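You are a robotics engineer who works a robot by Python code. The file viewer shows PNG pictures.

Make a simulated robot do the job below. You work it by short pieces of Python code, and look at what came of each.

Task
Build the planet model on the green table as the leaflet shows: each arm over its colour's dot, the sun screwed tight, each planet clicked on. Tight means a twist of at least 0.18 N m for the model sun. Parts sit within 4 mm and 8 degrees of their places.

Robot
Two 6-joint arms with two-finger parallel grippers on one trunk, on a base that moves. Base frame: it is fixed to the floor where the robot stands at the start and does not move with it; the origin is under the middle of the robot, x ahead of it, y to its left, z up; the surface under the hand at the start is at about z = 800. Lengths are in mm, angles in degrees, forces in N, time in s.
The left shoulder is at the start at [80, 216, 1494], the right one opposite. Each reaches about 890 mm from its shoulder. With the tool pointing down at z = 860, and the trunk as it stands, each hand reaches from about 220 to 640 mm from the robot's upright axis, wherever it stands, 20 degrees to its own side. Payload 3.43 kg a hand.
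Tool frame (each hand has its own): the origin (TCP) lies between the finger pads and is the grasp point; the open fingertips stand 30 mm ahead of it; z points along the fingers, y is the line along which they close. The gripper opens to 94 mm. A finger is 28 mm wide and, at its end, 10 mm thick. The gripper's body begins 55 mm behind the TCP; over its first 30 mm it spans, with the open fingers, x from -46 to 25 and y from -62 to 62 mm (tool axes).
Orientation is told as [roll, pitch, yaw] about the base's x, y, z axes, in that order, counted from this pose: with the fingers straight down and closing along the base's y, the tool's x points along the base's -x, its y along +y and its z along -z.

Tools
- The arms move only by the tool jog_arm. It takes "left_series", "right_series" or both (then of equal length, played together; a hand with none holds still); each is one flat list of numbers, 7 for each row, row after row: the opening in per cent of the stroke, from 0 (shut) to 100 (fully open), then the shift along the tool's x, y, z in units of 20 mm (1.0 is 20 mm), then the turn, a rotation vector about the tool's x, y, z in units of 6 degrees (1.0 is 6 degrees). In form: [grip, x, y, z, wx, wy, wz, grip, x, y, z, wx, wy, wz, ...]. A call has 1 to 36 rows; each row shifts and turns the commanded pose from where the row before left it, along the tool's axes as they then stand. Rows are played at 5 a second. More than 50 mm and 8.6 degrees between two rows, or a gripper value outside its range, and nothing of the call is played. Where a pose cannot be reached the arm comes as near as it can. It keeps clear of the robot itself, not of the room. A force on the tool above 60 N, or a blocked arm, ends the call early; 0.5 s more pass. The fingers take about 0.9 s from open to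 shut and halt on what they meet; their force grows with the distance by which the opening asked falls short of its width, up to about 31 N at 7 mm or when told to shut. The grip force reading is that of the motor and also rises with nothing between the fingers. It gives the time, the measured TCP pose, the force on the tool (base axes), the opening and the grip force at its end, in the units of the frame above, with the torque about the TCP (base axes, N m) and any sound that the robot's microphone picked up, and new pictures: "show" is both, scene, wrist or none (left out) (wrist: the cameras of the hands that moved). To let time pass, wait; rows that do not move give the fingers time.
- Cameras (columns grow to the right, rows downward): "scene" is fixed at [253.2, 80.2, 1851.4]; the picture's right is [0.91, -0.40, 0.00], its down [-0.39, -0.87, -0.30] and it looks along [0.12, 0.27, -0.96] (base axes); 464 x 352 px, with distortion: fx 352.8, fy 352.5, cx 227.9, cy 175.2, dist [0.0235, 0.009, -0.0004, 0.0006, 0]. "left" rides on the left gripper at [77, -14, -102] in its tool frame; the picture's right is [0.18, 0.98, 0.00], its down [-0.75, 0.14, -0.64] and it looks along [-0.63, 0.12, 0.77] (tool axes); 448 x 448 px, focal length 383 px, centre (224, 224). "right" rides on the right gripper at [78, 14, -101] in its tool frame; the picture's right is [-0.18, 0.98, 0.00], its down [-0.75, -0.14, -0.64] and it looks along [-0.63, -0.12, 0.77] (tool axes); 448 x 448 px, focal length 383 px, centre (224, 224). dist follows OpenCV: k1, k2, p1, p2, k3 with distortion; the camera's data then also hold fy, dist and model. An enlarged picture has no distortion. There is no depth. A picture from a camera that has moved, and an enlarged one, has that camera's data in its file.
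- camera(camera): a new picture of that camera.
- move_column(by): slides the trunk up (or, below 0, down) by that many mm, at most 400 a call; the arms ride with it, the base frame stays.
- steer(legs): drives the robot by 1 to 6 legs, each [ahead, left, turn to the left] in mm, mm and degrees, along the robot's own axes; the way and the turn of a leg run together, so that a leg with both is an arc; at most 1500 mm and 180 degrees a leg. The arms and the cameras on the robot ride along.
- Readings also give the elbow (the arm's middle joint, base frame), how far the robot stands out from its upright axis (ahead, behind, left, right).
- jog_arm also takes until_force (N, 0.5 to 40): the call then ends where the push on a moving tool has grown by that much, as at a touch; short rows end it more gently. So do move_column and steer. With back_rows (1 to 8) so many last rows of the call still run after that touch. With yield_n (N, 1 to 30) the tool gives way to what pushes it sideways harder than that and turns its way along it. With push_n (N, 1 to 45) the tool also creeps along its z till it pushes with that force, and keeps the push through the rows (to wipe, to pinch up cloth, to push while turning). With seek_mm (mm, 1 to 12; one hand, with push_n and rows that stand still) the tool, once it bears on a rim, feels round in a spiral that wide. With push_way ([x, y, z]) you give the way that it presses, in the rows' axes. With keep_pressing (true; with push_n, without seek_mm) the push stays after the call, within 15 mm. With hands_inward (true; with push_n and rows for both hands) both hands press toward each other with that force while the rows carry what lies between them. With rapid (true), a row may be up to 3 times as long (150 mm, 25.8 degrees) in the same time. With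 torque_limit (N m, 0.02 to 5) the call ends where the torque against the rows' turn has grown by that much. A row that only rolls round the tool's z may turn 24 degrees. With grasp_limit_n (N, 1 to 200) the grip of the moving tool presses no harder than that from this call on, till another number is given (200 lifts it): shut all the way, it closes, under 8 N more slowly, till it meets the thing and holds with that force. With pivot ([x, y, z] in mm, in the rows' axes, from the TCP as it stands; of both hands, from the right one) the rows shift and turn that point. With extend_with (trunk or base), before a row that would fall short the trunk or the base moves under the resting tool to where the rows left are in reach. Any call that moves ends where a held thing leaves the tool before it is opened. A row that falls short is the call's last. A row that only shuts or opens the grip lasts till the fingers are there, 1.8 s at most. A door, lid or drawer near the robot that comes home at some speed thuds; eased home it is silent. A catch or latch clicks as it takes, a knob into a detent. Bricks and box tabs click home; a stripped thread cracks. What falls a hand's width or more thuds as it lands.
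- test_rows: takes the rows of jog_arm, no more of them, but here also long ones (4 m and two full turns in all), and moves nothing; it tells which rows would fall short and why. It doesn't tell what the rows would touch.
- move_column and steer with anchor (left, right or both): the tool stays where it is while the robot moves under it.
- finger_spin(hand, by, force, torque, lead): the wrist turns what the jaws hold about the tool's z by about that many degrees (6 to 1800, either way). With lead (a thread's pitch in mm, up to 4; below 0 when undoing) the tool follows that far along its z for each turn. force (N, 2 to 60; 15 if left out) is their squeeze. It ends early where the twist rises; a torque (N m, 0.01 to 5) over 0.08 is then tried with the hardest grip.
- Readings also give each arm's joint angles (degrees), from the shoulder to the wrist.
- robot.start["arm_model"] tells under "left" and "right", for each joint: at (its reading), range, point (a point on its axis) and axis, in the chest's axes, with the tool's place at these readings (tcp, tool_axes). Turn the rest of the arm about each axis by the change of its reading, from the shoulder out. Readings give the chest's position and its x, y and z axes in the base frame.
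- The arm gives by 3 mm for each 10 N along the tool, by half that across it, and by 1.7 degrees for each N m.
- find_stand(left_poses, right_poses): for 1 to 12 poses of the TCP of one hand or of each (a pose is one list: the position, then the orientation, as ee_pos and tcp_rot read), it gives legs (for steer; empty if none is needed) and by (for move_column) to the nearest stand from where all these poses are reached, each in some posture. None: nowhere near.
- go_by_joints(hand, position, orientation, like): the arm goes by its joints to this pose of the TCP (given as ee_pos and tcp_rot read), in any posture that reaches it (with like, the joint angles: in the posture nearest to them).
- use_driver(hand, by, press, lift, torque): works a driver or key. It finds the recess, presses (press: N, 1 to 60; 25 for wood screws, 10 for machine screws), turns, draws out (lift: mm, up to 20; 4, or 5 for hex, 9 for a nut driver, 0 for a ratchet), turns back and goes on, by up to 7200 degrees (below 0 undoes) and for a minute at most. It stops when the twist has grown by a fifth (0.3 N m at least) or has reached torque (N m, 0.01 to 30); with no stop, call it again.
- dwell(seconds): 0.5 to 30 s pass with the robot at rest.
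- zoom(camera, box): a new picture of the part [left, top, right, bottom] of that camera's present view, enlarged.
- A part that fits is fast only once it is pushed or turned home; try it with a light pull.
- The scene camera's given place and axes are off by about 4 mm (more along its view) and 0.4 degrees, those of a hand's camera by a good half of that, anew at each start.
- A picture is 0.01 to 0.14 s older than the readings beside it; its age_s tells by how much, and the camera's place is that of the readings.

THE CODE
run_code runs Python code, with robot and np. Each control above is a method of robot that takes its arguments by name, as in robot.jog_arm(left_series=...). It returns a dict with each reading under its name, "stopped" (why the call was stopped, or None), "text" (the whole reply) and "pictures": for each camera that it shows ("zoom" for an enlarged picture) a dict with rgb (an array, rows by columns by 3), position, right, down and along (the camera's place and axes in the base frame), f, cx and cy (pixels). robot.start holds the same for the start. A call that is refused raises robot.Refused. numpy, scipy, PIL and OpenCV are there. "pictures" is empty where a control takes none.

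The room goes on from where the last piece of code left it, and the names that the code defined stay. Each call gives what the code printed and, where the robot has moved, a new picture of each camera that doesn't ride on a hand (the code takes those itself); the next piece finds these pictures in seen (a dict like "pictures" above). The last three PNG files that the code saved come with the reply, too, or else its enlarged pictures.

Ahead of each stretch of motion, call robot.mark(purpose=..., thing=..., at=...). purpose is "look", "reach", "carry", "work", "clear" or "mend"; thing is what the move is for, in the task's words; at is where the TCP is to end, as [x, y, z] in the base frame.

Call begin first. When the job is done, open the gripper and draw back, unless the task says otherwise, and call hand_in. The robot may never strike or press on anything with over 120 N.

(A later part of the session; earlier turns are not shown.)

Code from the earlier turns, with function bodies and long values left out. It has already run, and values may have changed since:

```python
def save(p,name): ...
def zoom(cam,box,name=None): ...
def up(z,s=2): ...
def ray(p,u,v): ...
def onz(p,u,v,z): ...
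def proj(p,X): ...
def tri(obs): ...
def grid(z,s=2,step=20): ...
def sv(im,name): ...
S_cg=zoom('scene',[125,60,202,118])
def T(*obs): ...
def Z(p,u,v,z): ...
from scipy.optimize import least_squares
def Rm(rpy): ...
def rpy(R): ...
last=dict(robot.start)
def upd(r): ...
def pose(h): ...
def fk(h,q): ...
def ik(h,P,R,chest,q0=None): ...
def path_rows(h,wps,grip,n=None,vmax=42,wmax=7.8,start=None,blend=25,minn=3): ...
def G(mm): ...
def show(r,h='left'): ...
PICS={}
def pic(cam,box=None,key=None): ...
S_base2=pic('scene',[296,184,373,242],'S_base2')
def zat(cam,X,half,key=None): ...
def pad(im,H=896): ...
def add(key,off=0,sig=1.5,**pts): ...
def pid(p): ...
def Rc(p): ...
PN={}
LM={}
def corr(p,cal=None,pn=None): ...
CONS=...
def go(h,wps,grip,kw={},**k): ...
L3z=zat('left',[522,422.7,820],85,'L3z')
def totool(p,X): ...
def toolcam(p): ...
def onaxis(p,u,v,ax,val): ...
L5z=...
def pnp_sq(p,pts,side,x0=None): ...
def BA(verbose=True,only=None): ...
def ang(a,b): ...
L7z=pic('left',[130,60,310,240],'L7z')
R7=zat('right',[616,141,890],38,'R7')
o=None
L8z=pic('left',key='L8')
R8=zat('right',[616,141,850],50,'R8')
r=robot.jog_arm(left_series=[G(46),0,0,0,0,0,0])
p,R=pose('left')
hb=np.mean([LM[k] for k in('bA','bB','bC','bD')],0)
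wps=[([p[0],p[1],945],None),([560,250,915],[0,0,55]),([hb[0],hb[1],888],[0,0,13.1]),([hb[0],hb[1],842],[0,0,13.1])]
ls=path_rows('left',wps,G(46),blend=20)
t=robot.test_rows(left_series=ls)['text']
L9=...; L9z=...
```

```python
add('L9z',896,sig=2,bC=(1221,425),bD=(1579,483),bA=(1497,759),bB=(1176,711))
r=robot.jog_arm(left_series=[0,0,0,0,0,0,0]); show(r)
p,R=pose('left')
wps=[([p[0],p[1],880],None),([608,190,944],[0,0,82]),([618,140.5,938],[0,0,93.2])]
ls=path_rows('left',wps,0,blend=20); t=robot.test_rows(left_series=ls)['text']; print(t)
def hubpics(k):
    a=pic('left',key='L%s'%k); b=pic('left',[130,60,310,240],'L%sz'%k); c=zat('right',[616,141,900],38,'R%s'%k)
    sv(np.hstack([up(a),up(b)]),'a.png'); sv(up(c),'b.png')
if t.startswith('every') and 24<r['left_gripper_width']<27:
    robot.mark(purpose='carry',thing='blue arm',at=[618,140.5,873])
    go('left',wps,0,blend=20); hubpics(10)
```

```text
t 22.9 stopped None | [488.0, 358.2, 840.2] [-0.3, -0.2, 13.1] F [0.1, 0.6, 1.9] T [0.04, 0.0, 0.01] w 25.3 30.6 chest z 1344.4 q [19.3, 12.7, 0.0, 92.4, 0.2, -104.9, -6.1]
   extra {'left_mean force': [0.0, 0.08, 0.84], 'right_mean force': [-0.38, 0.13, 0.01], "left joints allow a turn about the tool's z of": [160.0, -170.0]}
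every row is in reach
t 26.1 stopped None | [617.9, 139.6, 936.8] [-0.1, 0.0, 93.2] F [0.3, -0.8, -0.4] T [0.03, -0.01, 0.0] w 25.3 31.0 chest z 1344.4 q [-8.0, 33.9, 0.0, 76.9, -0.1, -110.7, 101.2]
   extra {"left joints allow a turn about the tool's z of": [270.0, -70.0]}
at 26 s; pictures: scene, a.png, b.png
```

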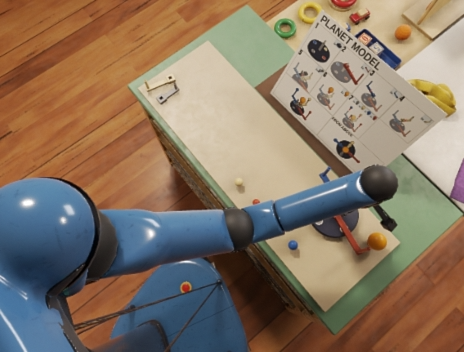

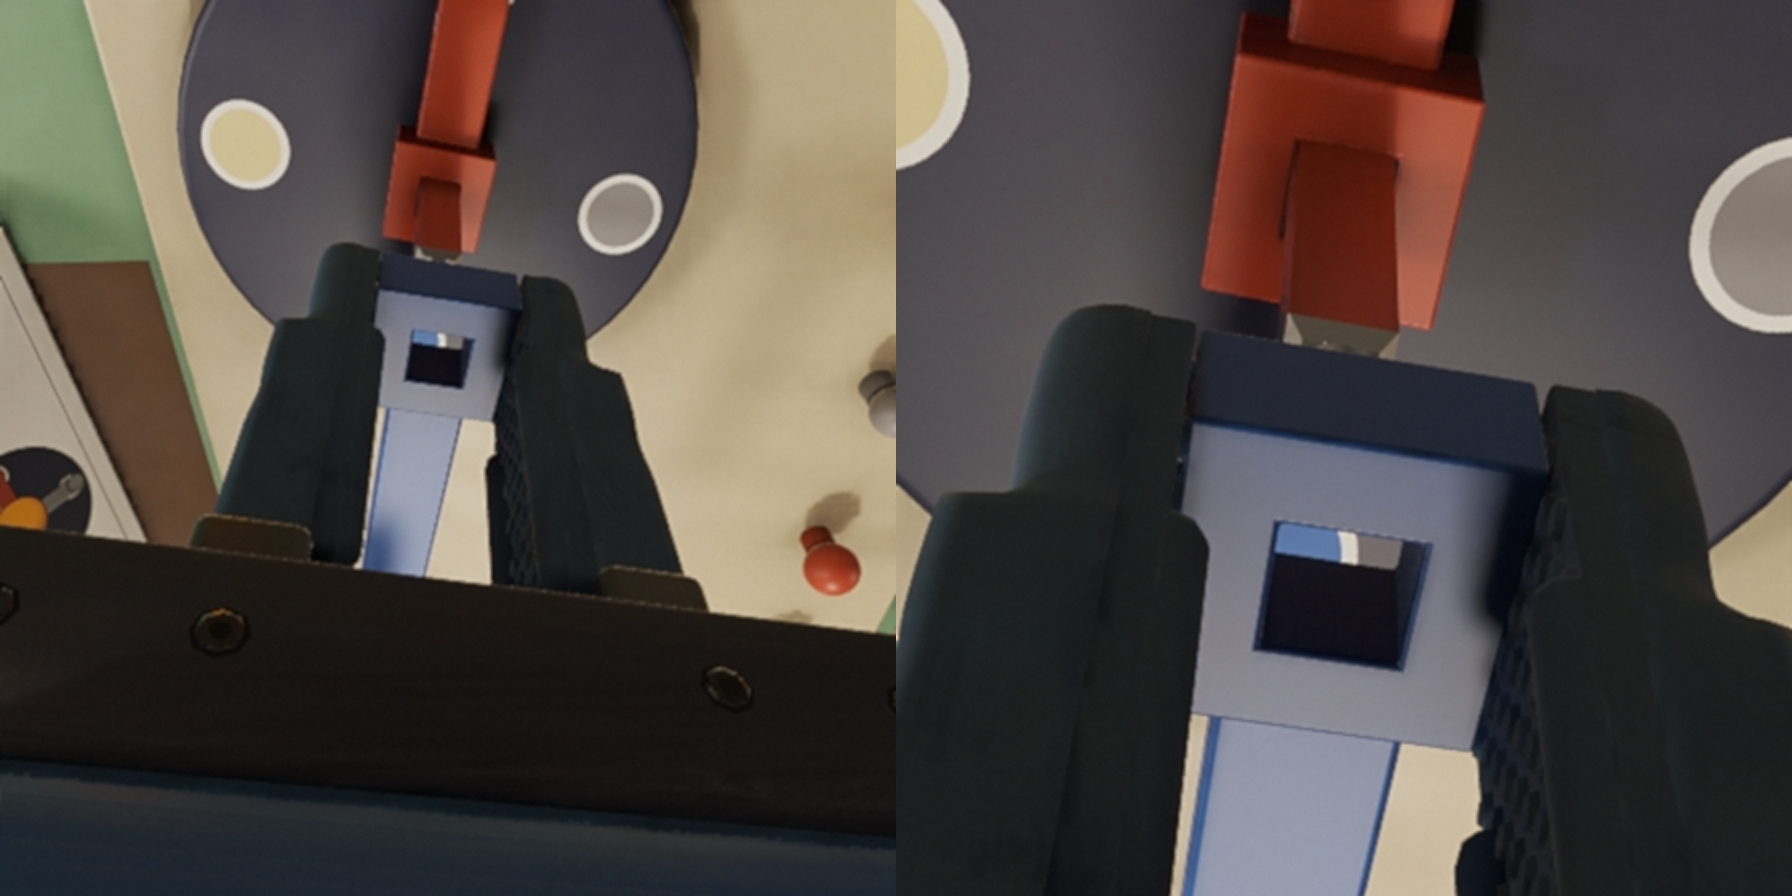

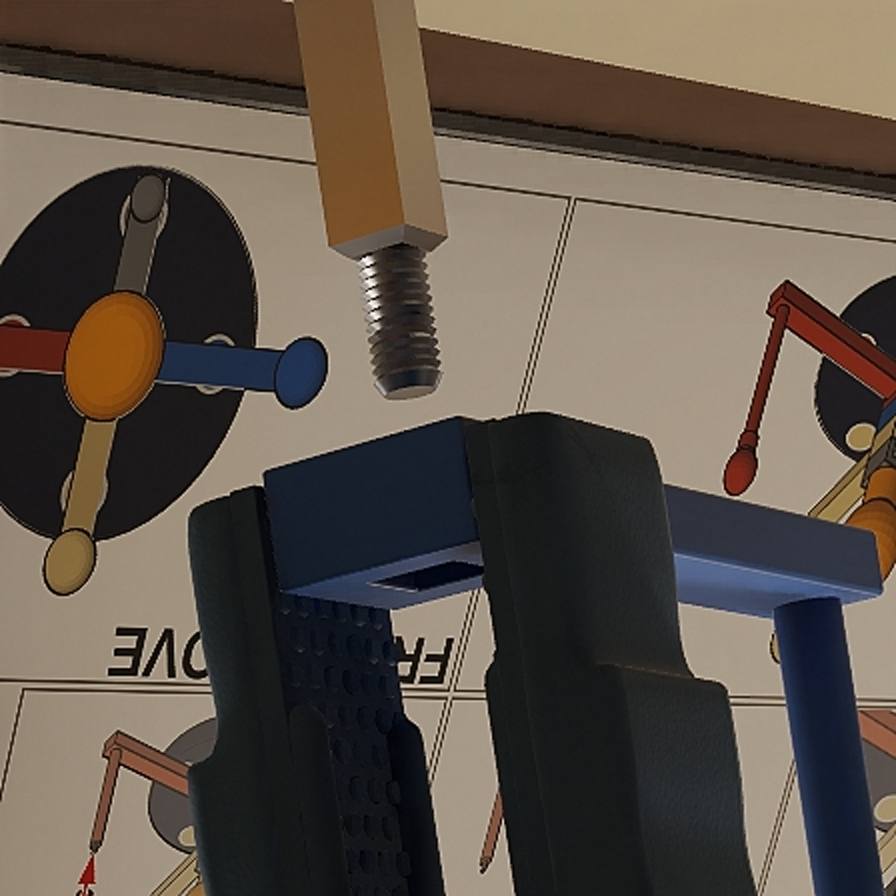

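```python
for k in ('R5','R10'): print(PICS[k]['cx'],PICS[k]['cy'],PICS[k]['position'],PICS[k]['along']*100)
print(last['right_ee_pos'],last['right_tcp_rot'],last['right_joint angles'])
add('L10',sig=1,dC=(245.5,144.5),dG=(620.5,214.5),pR=(832,568.5))
add('L10z',896,sig=2,h2C=(1191,419),h2D=(1548,473),h2A=(1472,750),h2=(1341.5,597))
add('R10',sig=2,stud=(409,392),h2C=(281,592),h2=(434,577))
t,R=pose('left')
for n,o in dict(h2=[0,1],h2C=[13,-12],h2D=[13,14],h2A=[-13,14]).items(): LM[n]=t+R@(o+[19.3])
def hubcons(h):
    return lambda L:[(L[h][2]-L[h+k][2])/0.15 for k in 'CDA']+[(np.linalg.norm(L[h+'D']-L[h+'A'])-25.4)/0.2]+list(((L[h+'C']+L[h+'A'])/2-L[h])[:2]/0.2)
CONS.append(hubcons('h2'))
BA(only=['stud','h2','h2C','h2D','h2A']); print(LM['stud']-LM['h2'],ang('h2D','h2C'),ang('h2D','h2A'),PN[pid(PICS['R10'])],PN[pid(PICS['L10'])])
```

```text
76.6 636.6 [ 404.6 -322.5 1012.2] [49.49 86.76 -4.83]
58.9 636.6 [ 407.6 -322.6 1011.3] [49.62 86.69 -4.82]
[469.6, -210.4, 1000.6] [0.1, -47.7, 66.9] [22.2, 6.1, 0.0, 118.7, 53.0, -112.1, -62.3]
rms 0.5732497408689663 bad [('R5', 'h1', [-2.6, -0.1])]
scene [ 2.09 -0.42  2.29  0.03 -0.2   0.18] [2.26 2.29 2.3  0.12 0.12 0.1 ]
left [1.99 0.15 0.24 0.04 0.03 0.01] [0.68 0.85 1.15 0.11 0.11 0.1 ]
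right [ 0.4   3.48 -0.82 -0.27 -0.01  0.03] [0.94 1.38 1.13 0.11 0.09 0.08]
stud [617.67 141.06 898.04] [0.49 0.52 1.2 ]
h2 [617.06 139.34 919.71] [0.53 0.65 1.23]
h2C [630.55 127.57 919.7 ] [0.54 0.64 1.24]
h2D [605.23 125.71 919.72] [0.56 0.65 1.24]
h2A [603.63 151.03 919.69] [0.55 0.67 1.24]
[  0.61   1.72 -21.68] 4.204517658440468 93.5990979881834 [-1.29  0.43 -0.07  0.    0.02  0.11] [-0.26 -0.02  0.04  0.01  0.03 -0.01]
at 26 s; pictures: none, as the robot has not moved
```

```python
p,R=pose('left'); o=None
go('left',[(p+[0.6,2.0,-4],o),(p+[0.6,2.0,-36],o)],0,kw=dict(until_force=5),vmax=5,blend=2)
hubpics(11)
```

```text
t 28.4 stopped None | [619.3, 143.0, 902.2] [0.1, 0.1, 93.0] F [-0.4, -0.9, 0.0] T [-0.04, 0.04, 0.0] w 25.3 31.0 chest z 1344.4 q [-7.7, 32.8, 0.0, 72.5, 0.0, -105.2, 100.8]
   extra {"left joints allow a turn about the tool's z of": [270.0, -70.0]}
at 28 s; pictures: scene, a.png, b.png
```

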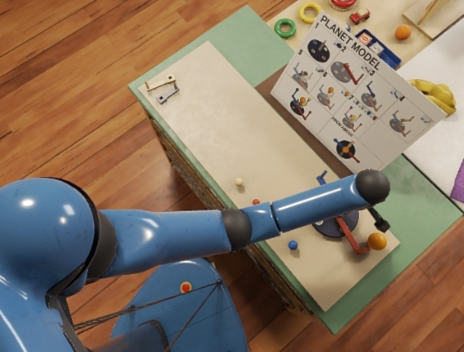

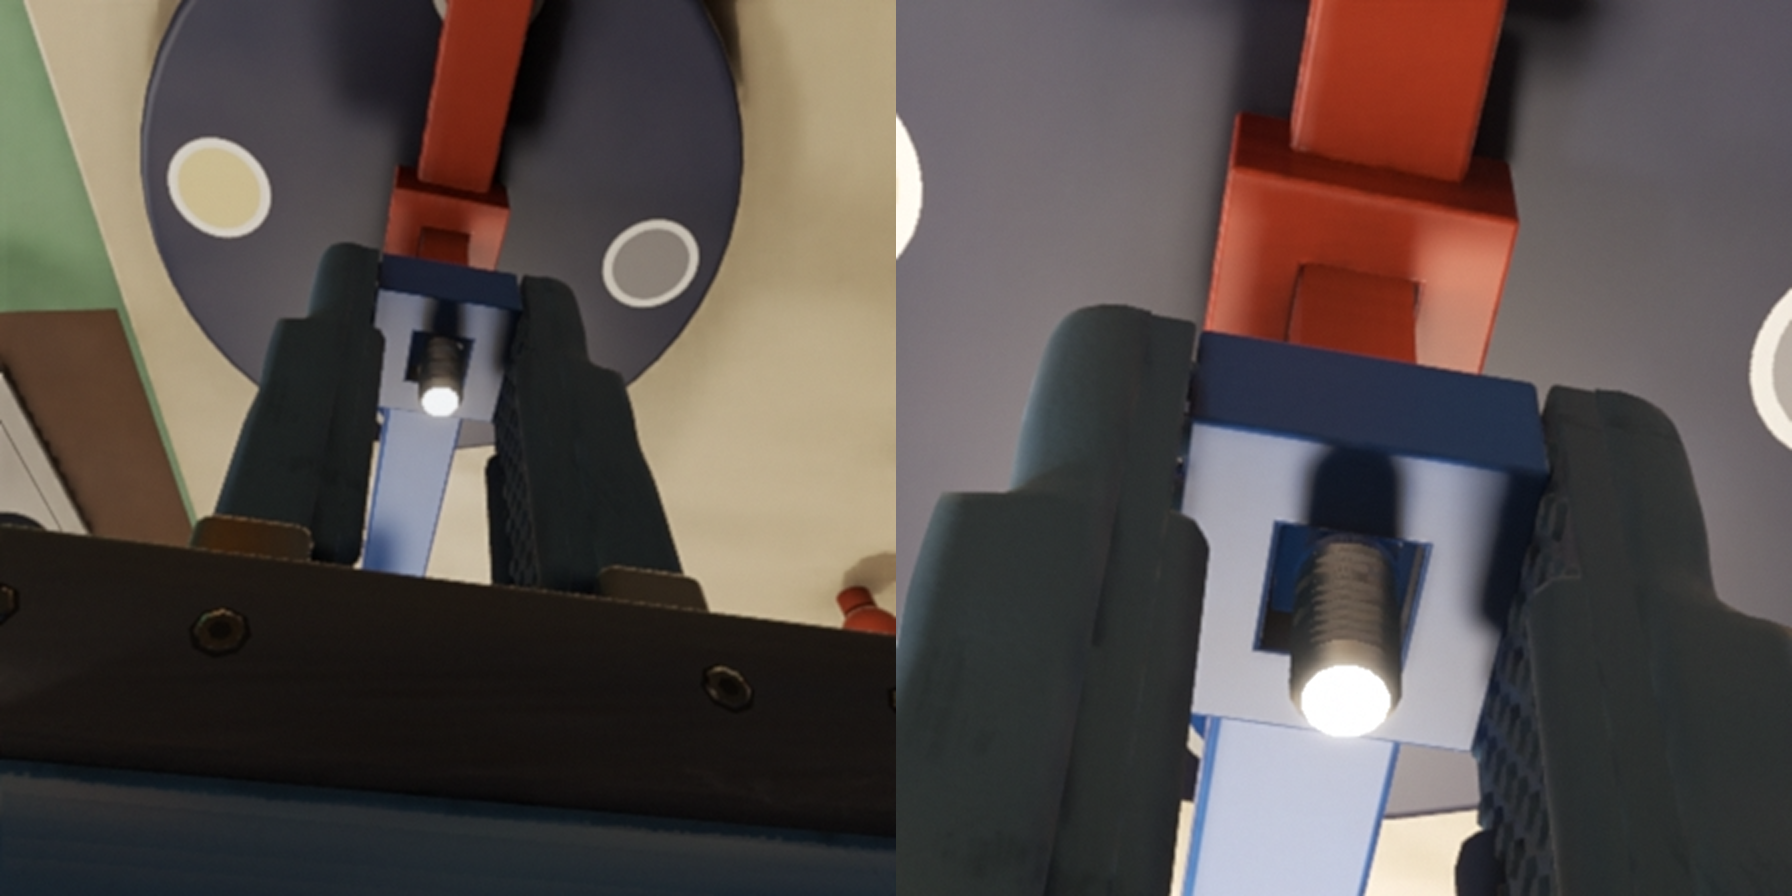

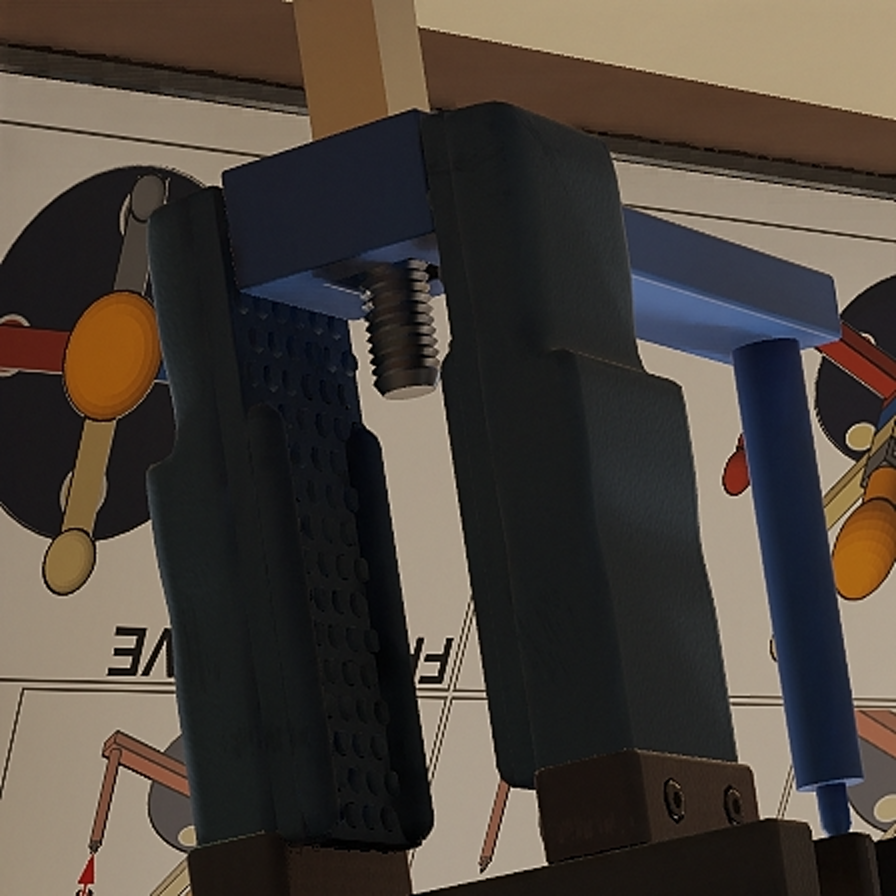

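```python
p,R=pose('left')
go('left',[(p+[-0.3,-0.3,-30],None)],0,kw=dict(until_force=6),vmax=6)
R12=zat('right',[616,141,860],50,'R12'); L12=pic('left',key='L12'); sv(np.hstack([up(L12),up(R12)]),'a.png')
q=corr(S_cg)
for n,pts in [('cream',[(485,201),(569,166),(605,236),(520,272)]),('grey',[(370,459),(446,404),(501,467),(424,522)])]:
    P=np.array([Z(q,u,v,823) for u,v in pts]); e=np.roll(P,-1,0)-P
    print(n,P.mean(0),np.linalg.norm(e,axis=1),np.degrees(np.arctan2(e[:,1],e[:,0])))
for (u,v),(u2,v2) in [((280,343),(238,237)),((615,346),(594,271))]:
    B=Z(q,u,v,818); o,d=ray(q,u2/2,v2/2); t=((B-o)[:2]@d[:2])/(d[:2]@d[:2]); print(B,o+t*d)
```

```text
t 30.2 stopped None | [617.6, 142.2, 873.4] [0.0, 0.1, 93.1] F [-0.4, -1.1, 0.7] T [-0.02, 0.02, 0.04] w 25.3 31.7 chest z 1344.5 q [-7.8, 32.1, 0.0, 68.4, 0.0, -100.4, 100.8]
   extra {"left joints allow a turn about the tool's z of": [270.0, -70.0]}
cream [342.86 760.97 823.  ] [25.26 24.76 25.49 24.86] [   2.03  -87.64 -177.74   91.83]
grey [288.43 702.4  823.  ] [25.84 25.02 25.92 24.74] [  16.5   -74.29 -164.12  105.53]
[262.71 757.46 818.  ] [263.14 757.45 870.17]
[346.44 719.04 818.  ] [346.29 719.07 855.67]
at 30 s; pictures: scene, a.png
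```

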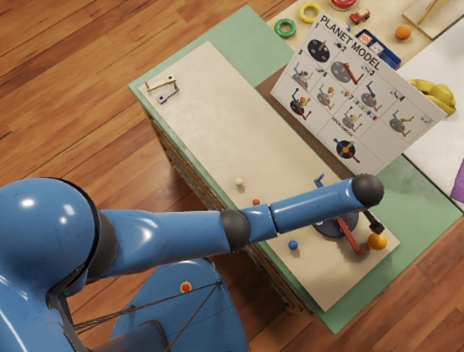

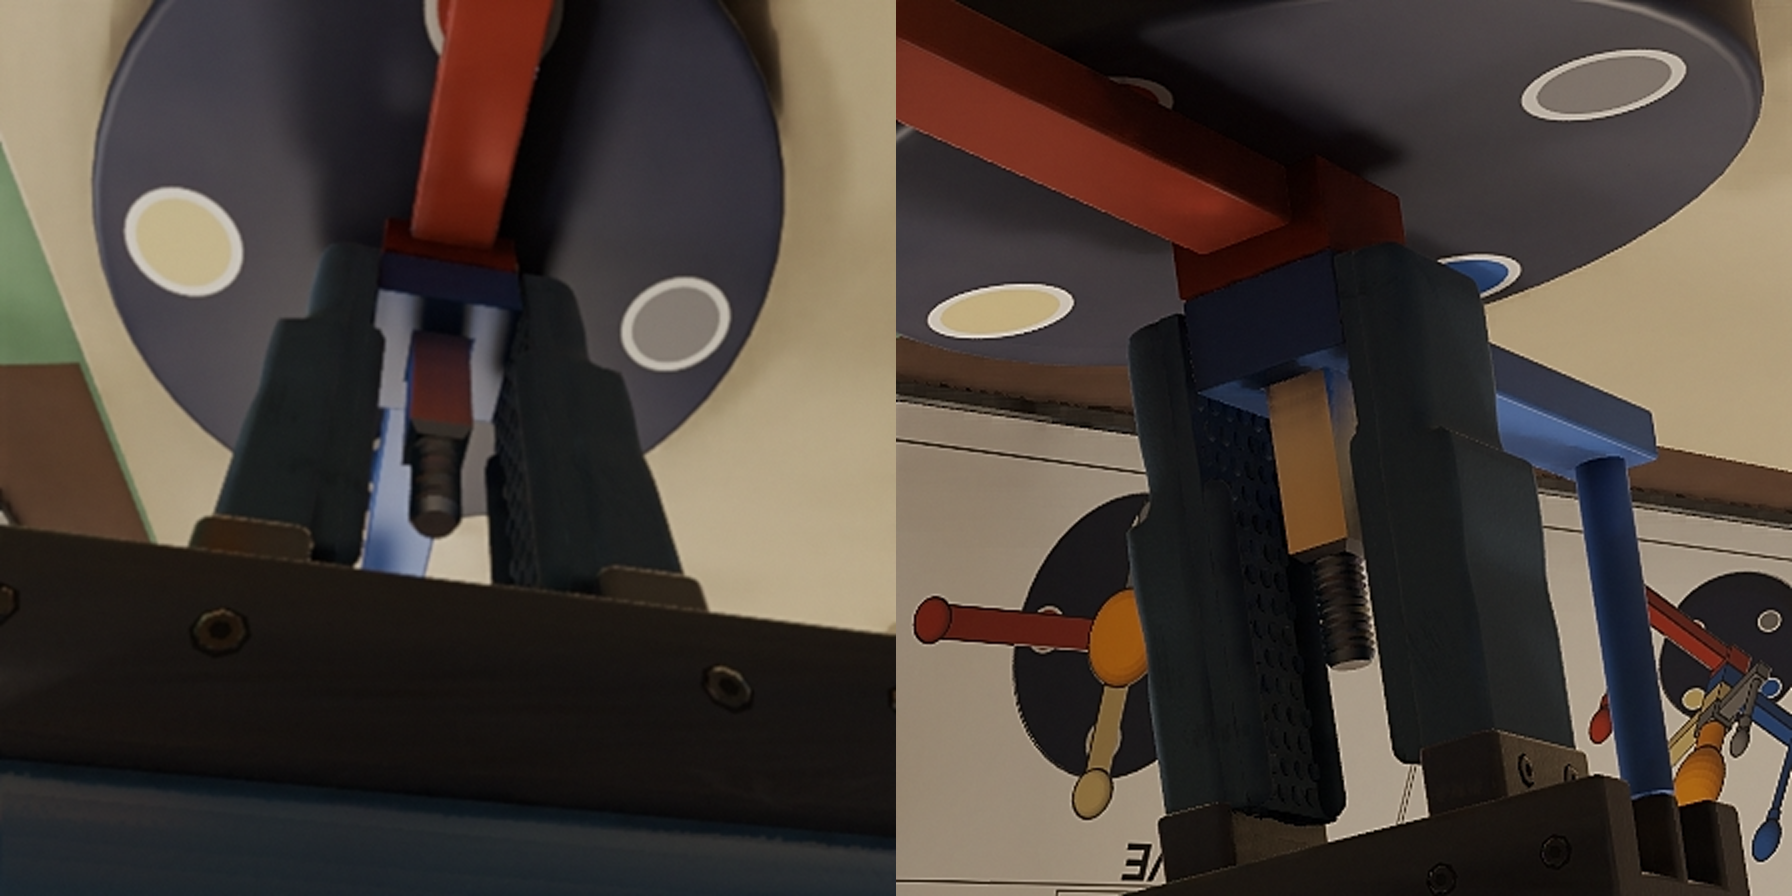

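```python
tc=toolcam(L9)
for u,v in [(579,286),(627,300),(652,372),(685,383),(705,440),(765,583),(243,305),(208,308),(180,385),(118,500)]: print(onaxis(tc,u/2,v/2,0,14),end=' ')
print()
robot.mark(purpose='clear',thing='blue arm',at=[617,141,955])
r=robot.jog_arm(left_series=[G(35),0,0,0,0,0,0]); show(r)
p,R=pose('left')
wps=[([p[0],p[1],957],None),([612,270,955],[0,0,105]),([535,500,930],[0,0,140]),([343,762,900],[0,0,182.2])]
ls=path_rows('left',wps,G(35),blend=25); t=robot.test_rows(left_series=ls)['text']; print(len(ls)//7,t)
if t.startswith('every'):
    robot.mark(purpose='reach',thing='cream arm',at=[343,761,842])
    go('left',wps,G(35),blend=25)
    L13=pic('left',key='L13'); L13z=zat('left',[330,740,825],90,'L13z'); R13=zat('right',[616,140,870],100,'R13')
    sv(np.hstack([up(L13),up(L13z)]),'a.png'); sv(up(R13),'b.png')
```

```text
[14.   22.55 27.38] [14.   31.56 25.01] [14.   31.34  1.13] [14.   36.59 -0.62] [ 14.    36.   -15.35] [ 14.    36.25 -42.47] [ 14.   -34.57   1.64] [ 14.   -39.27  -0.8 ] [ 14.   -38.22 -20.55] [ 14.   -39.1  -42.41] 
t 31.0 stopped None | [616.6, 142.2, 870.9] [0.0, 0.1, 93.1] F [0.8, 0.0, -0.1] T [0.03, -0.02, -0.01] w 35.6 0.1 chest z 1344.4 q [-7.8, 32.0, 0.0, 68.4, 0.0, -100.3, 100.8]
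   extra {'left_mean force': [0.36, -0.47, 1.36], 'right_mean force': [-0.04, 0.18, -0.11], "left joints allow a turn about the tool's z of": [270.0, -70.0]}
22 every row is in reach
t 35.9 stopped None | [344.2, 760.9, 903.5] [0.1, -0.1, -177.9] F [-0.1, -0.4, 0.3] T [0.0, -0.03, -0.01] w 35.6 0.1 chest z 1344.4 q [64.2, 46.1, 0.0, 48.4, 0.0, -94.6, 117.9]
   extra {"left joints allow a turn about the tool's z of": [290.0, -50.0]}
at 36 s; pictures: scene, a.png, b.png
```

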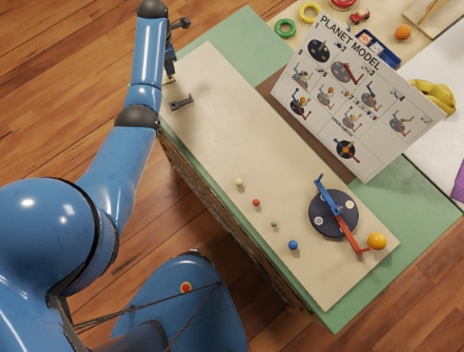

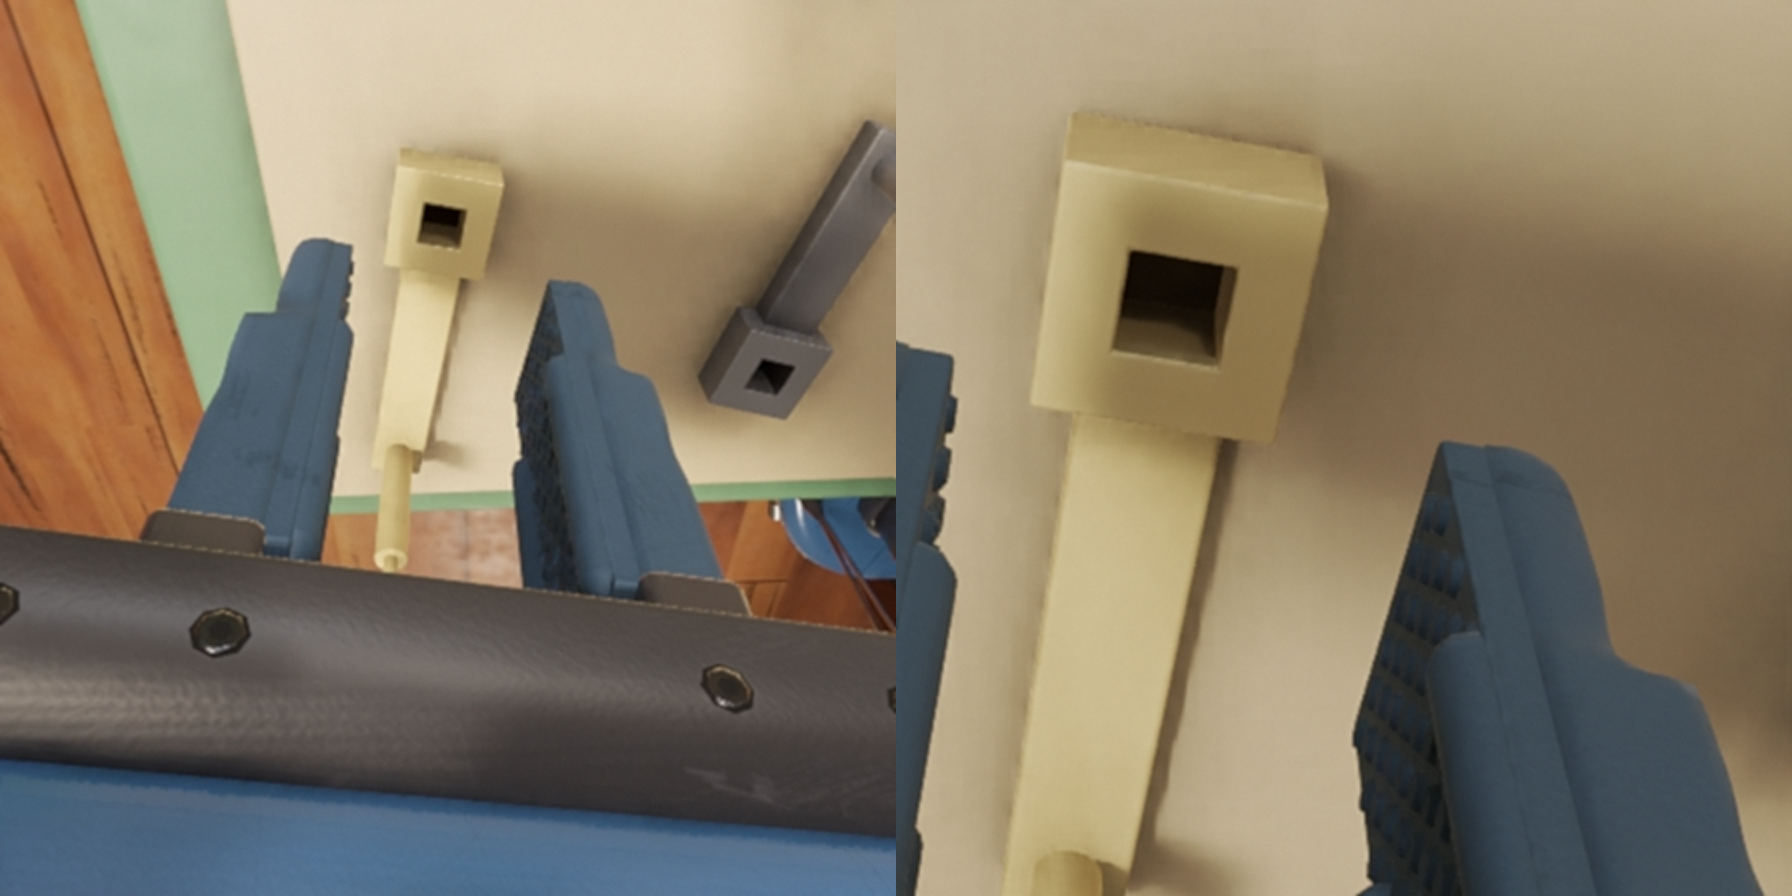

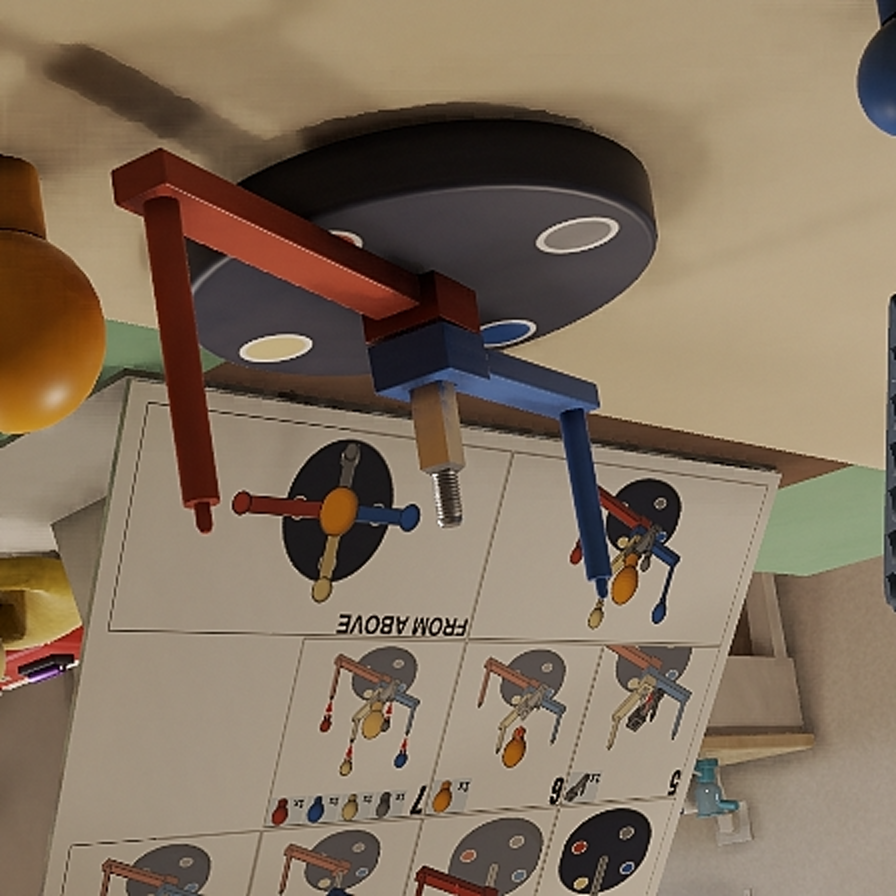

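```python
S13=pic('scene',[125,60,202,118],'S13'); sv(np.hstack([up(S_cg),up(S13)]),'a.png')
q=corr(L13z)
P=np.array([Z(q,u-896,v,823) for u,v in [(1063,159),(1328,206),(1273,444),(1031,404)]]); e=np.roll(P,-1,0)-P
print('cream',P.mean(0),np.linalg.norm(e,axis=1),np.degrees(np.arctan2(e[:,1],e[:,0])))
q=corr(L13)
P=np.array([Z(q,u,v,823) for u,v in [(752,323),(832,347),(787,419),(709,401)]]); e=np.roll(P,-1,0)-P
print('grey',P.mean(0),np.linalg.norm(e,axis=1),np.degrees(np.arctan2(e[:,1],e[:,0])))
print(last['text'])
```

```text
cream [340.61 758.56 823.  ] [25.95 25.94 25.76 25.85] [ -87.49 -177.63   92.33    2.79]
grey [317.45 656.69 823.  ] [25.64 26.15 25.96 27.23] [ -94.96 -179.16   87.52   -0.01]
t: 35.9
left_ee_pos: [344.2, 760.9, 903.5]
left_tcp_rot: [0.1, -0.1, -177.9]
left_force: [-0.1, -0.4, 0.3]
left_torque: [0.0, -0.03, -0.01]
left_gripper_width: 35.6
left_finger_force: 0.1
left_joint angles: [64.2, 46.1, 0.0, 48.4, 0.0, -94.6, 117.9]
left_elbow: [205.5, 471.5, 1119.9]
right_ee_pos: [469.7, -210.3, 1000.6]
right_tcp_rot: [0.1, -47.7, 66.8]
right_force: [0.1, -0.5, -0.2]
right_torque: [-0.02, 0.01, 0.01]
right_gripper_width: 94.2
right_finger_force: 0.0
right_joint angles: [22.2, 6.1, 0.0, 118.7, 53.0, -112.1, -62.3]
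right_elbow: [148.5, -245.3, 987.9]
left joints allow a turn about the tool's z of: [290.0, -50.0]
trunk travel left (down, up): [-676.0, 164.0]
robot x, y, heading: [-3.3, 1.6, 0.2]
stands out: [535.0, 332.0, 812.0, 408.0]
chest position: [0.1, 1.0, 1344.4]
chest axes: [[1.0, 0.0, -0.0002], [0.0, 1.0, -0.0002], [0.0002, 0.0002, 1.0]]
at 36 s; pictures: a.png
```

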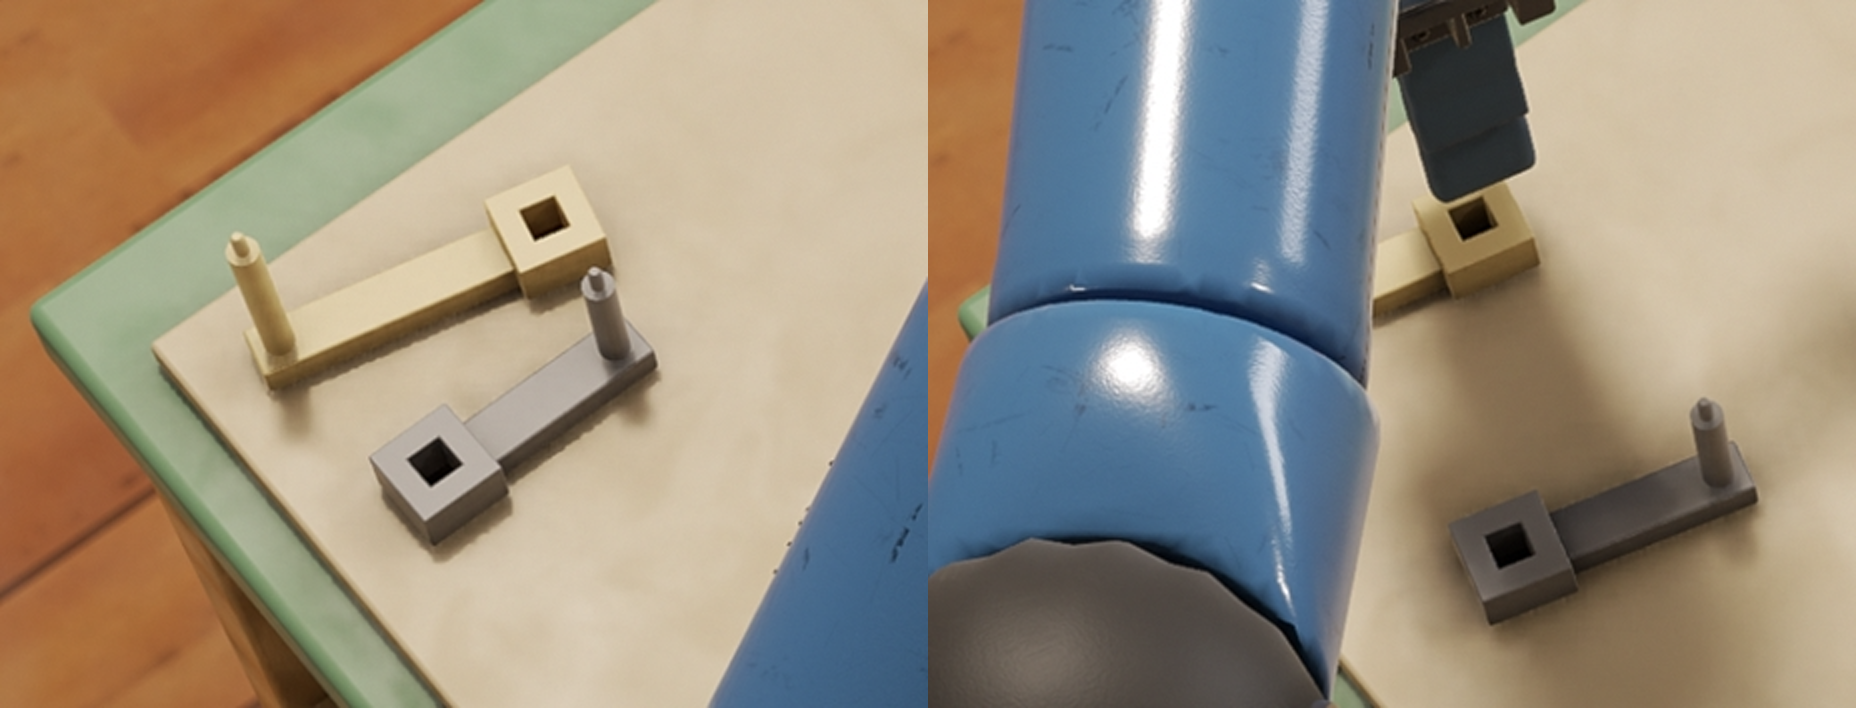

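```python
def hubfit(p,pts,off=0,side=25.4):
    """square lying in a plane normal to tool z: centre in tool frame and its turn"""
    tc=toolcam(p); sg=np.array([[1,-1],[1,1],[-1,1],[-1,-1]])*side/2
    def f(x):
        c,s=np.cos(np.radians(x[3])),np.sin(np.radians(x[3])); r=[]
        for g,pt in zip(sg,pts):
            if pt is None: continue
            r+=list(proj(tc,[x[0]+c*g[0]-s*g[1],x[1]+s*g[0]+c*g[1],x[2]])-[(pt[0]-off)/2,pt[1]/2])
        return r
    s=least_squares(f,[0,0,30,0]); return s.x,np.abs(s.fun).max()
print('red at grasp',hubfit(L3z,[(1156,306),(1531,363),(1447,650),(1112,598)],896))
print('blue at grasp',hubfit(L9z,[(1221,425),(1579,483),(1497,759),(1176,711)],896))
print('red held',hubfit(L5z,[(1272,532),(1428,556),(1396,683),(1248,659)],896,11.6))
print('blue held',hubfit(PICS['L10z'],[(1275,520),(1434,543),(1403,671),(1253,650)],896,11.6))
x,e=hubfit(L13z,[(1063,159),(1328,206),(1273,444),(1031,404)],896); print(x,e)
p,R=pose('left'); d=R@(x[:3]-[0.5,1.1,19]); print(d)
go('left',[(p+[d[0],d[1],-20],None),(p+d,None)],G(38),vmax=22,blend=10)
L14=pic('left',key='L14'); L14z=pic('left',[130,60,310,240],'L14z'); sv(np.hstack([up(L14),up(L14z)]),'a.png')
```

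```text
red at grasp (array([-1.1 ,  0.55, 19.29,  0.11]), np.float64(2.0526316669810285))
blue at grasp (array([ 0.2 ,  0.36, 15.94,  0.04]), np.float64(0.8576955237536481))
red held (array([-1.31,  1.51, 18.93,  0.28]), np.float64(0.41833733271300844))
blue held (array([ 0.27,  0.62, 16.87, -0.58]), np.float64(0.374424413275392))
[-2.09  1.83 77.19 -0.43] 0.34579251665226707
[ -2.65  -0.93 -58.18]
t 37.4 stopped None | [342.9, 760.9, 844.2] [0.2, -0.1, -177.9] F [0.3, -0.1, 1.3] T [0.02, 0.02, -0.02] w 38.4 0.1 chest z 1344.4 q [64.3, 48.8, 0.0, 32.5, -0.1, -81.4, 117.8]
   extra {"left joints allow a turn about the tool's z of": [290.0, -50.0]}
at 37 s; pictures: scene, a.png
```

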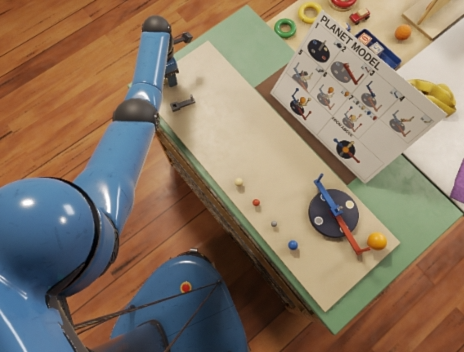

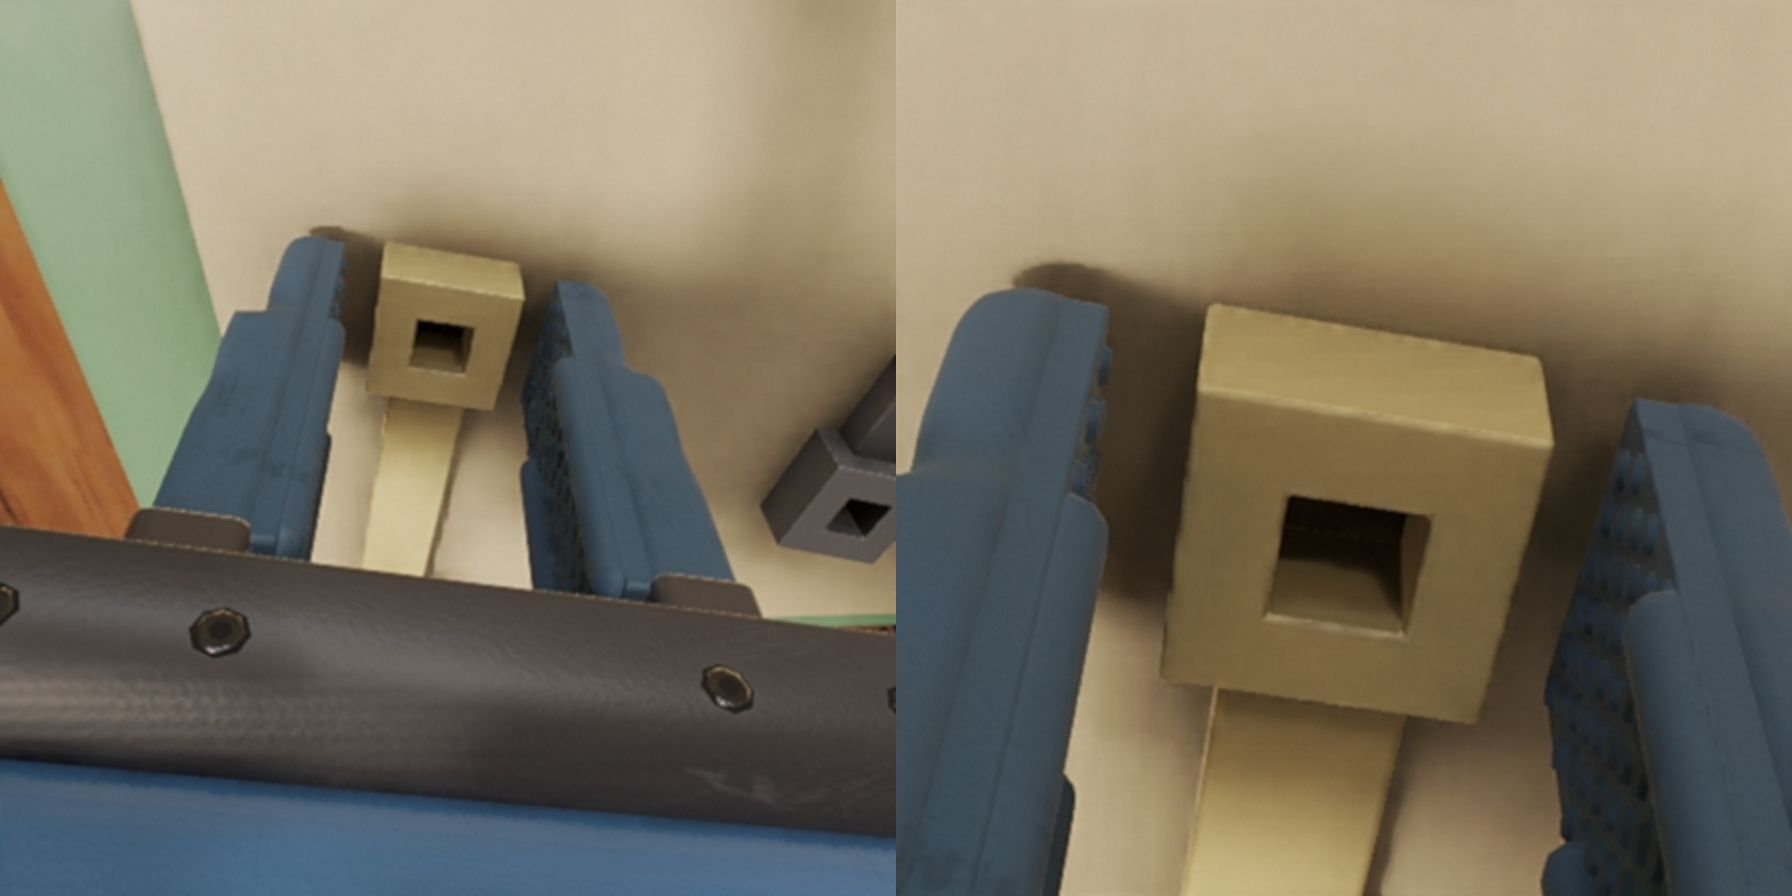

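```python
print(hubfit(L14z,[(1196,386),(1553,444),(1477,724),(1159,678)],896))
r=robot.jog_arm(left_series=[0,0,0,0,0,0,0]); show(r)
p,R=pose('left')
wps=[([p[0],p[1],915],None),([555,520,950],[0,0,110]),([635,280,966],[0,0,42]),([626,165,964],[0,0,8]),([619,140,942],[0,0,3.1])]
ls=path_rows('left',wps,0,blend=25); t=robot.test_rows(left_series=ls)['text']; print(len(ls)//7,t)
Sx=pic('scene',[296,184,373,242]); sv(np.hstack([up(S_base2),up(Sx)]),'c.png')
if t.startswith('every') and 24<r['left_gripper_width']<27:
    robot.mark(purpose='carry',thing='cream arm',at=[619,140,887])
    go('left',wps,0,blend=25); hubpics(15)
```

```text
(array([ 0.77,  1.62, 20.17, -0.54]), np.float64(0.4967675745573388))
t 38.1 stopped None | [343.2, 761.1, 843.9] [0.2, -0.1, -177.9] F [-0.2, 0.4, 0.9] T [-0.01, 0.01, -0.03] w 25.5 30.5 chest z 1344.4 q [64.3, 48.9, 0.0, 32.2, -0.1, -81.3, 117.8]
   extra {'left_mean force': [0.24, 0.11, 0.0], 'right_mean force': [-0.16, 0.15, -0.2], "left joints allow a turn about the tool's z of": [290.0, -50.0]}
28 every row is in reach
t 44.2 stopped None | [618.9, 140.0, 940.4] [0.4, 0.0, 3.0] F [0.2, 0.1, 0.2] T [0.02, 0.01, 0.0] w 25.5 31.3 chest z 1344.4 q [-8.0, 34.3, 0.0, 76.8, -0.5, -111.1, 10.9]
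   extra {"left joints allow a turn about the tool's z of": [180.0, -160.0]}
at 44 s; pictures: scene, c.png, a.png, b.png
```

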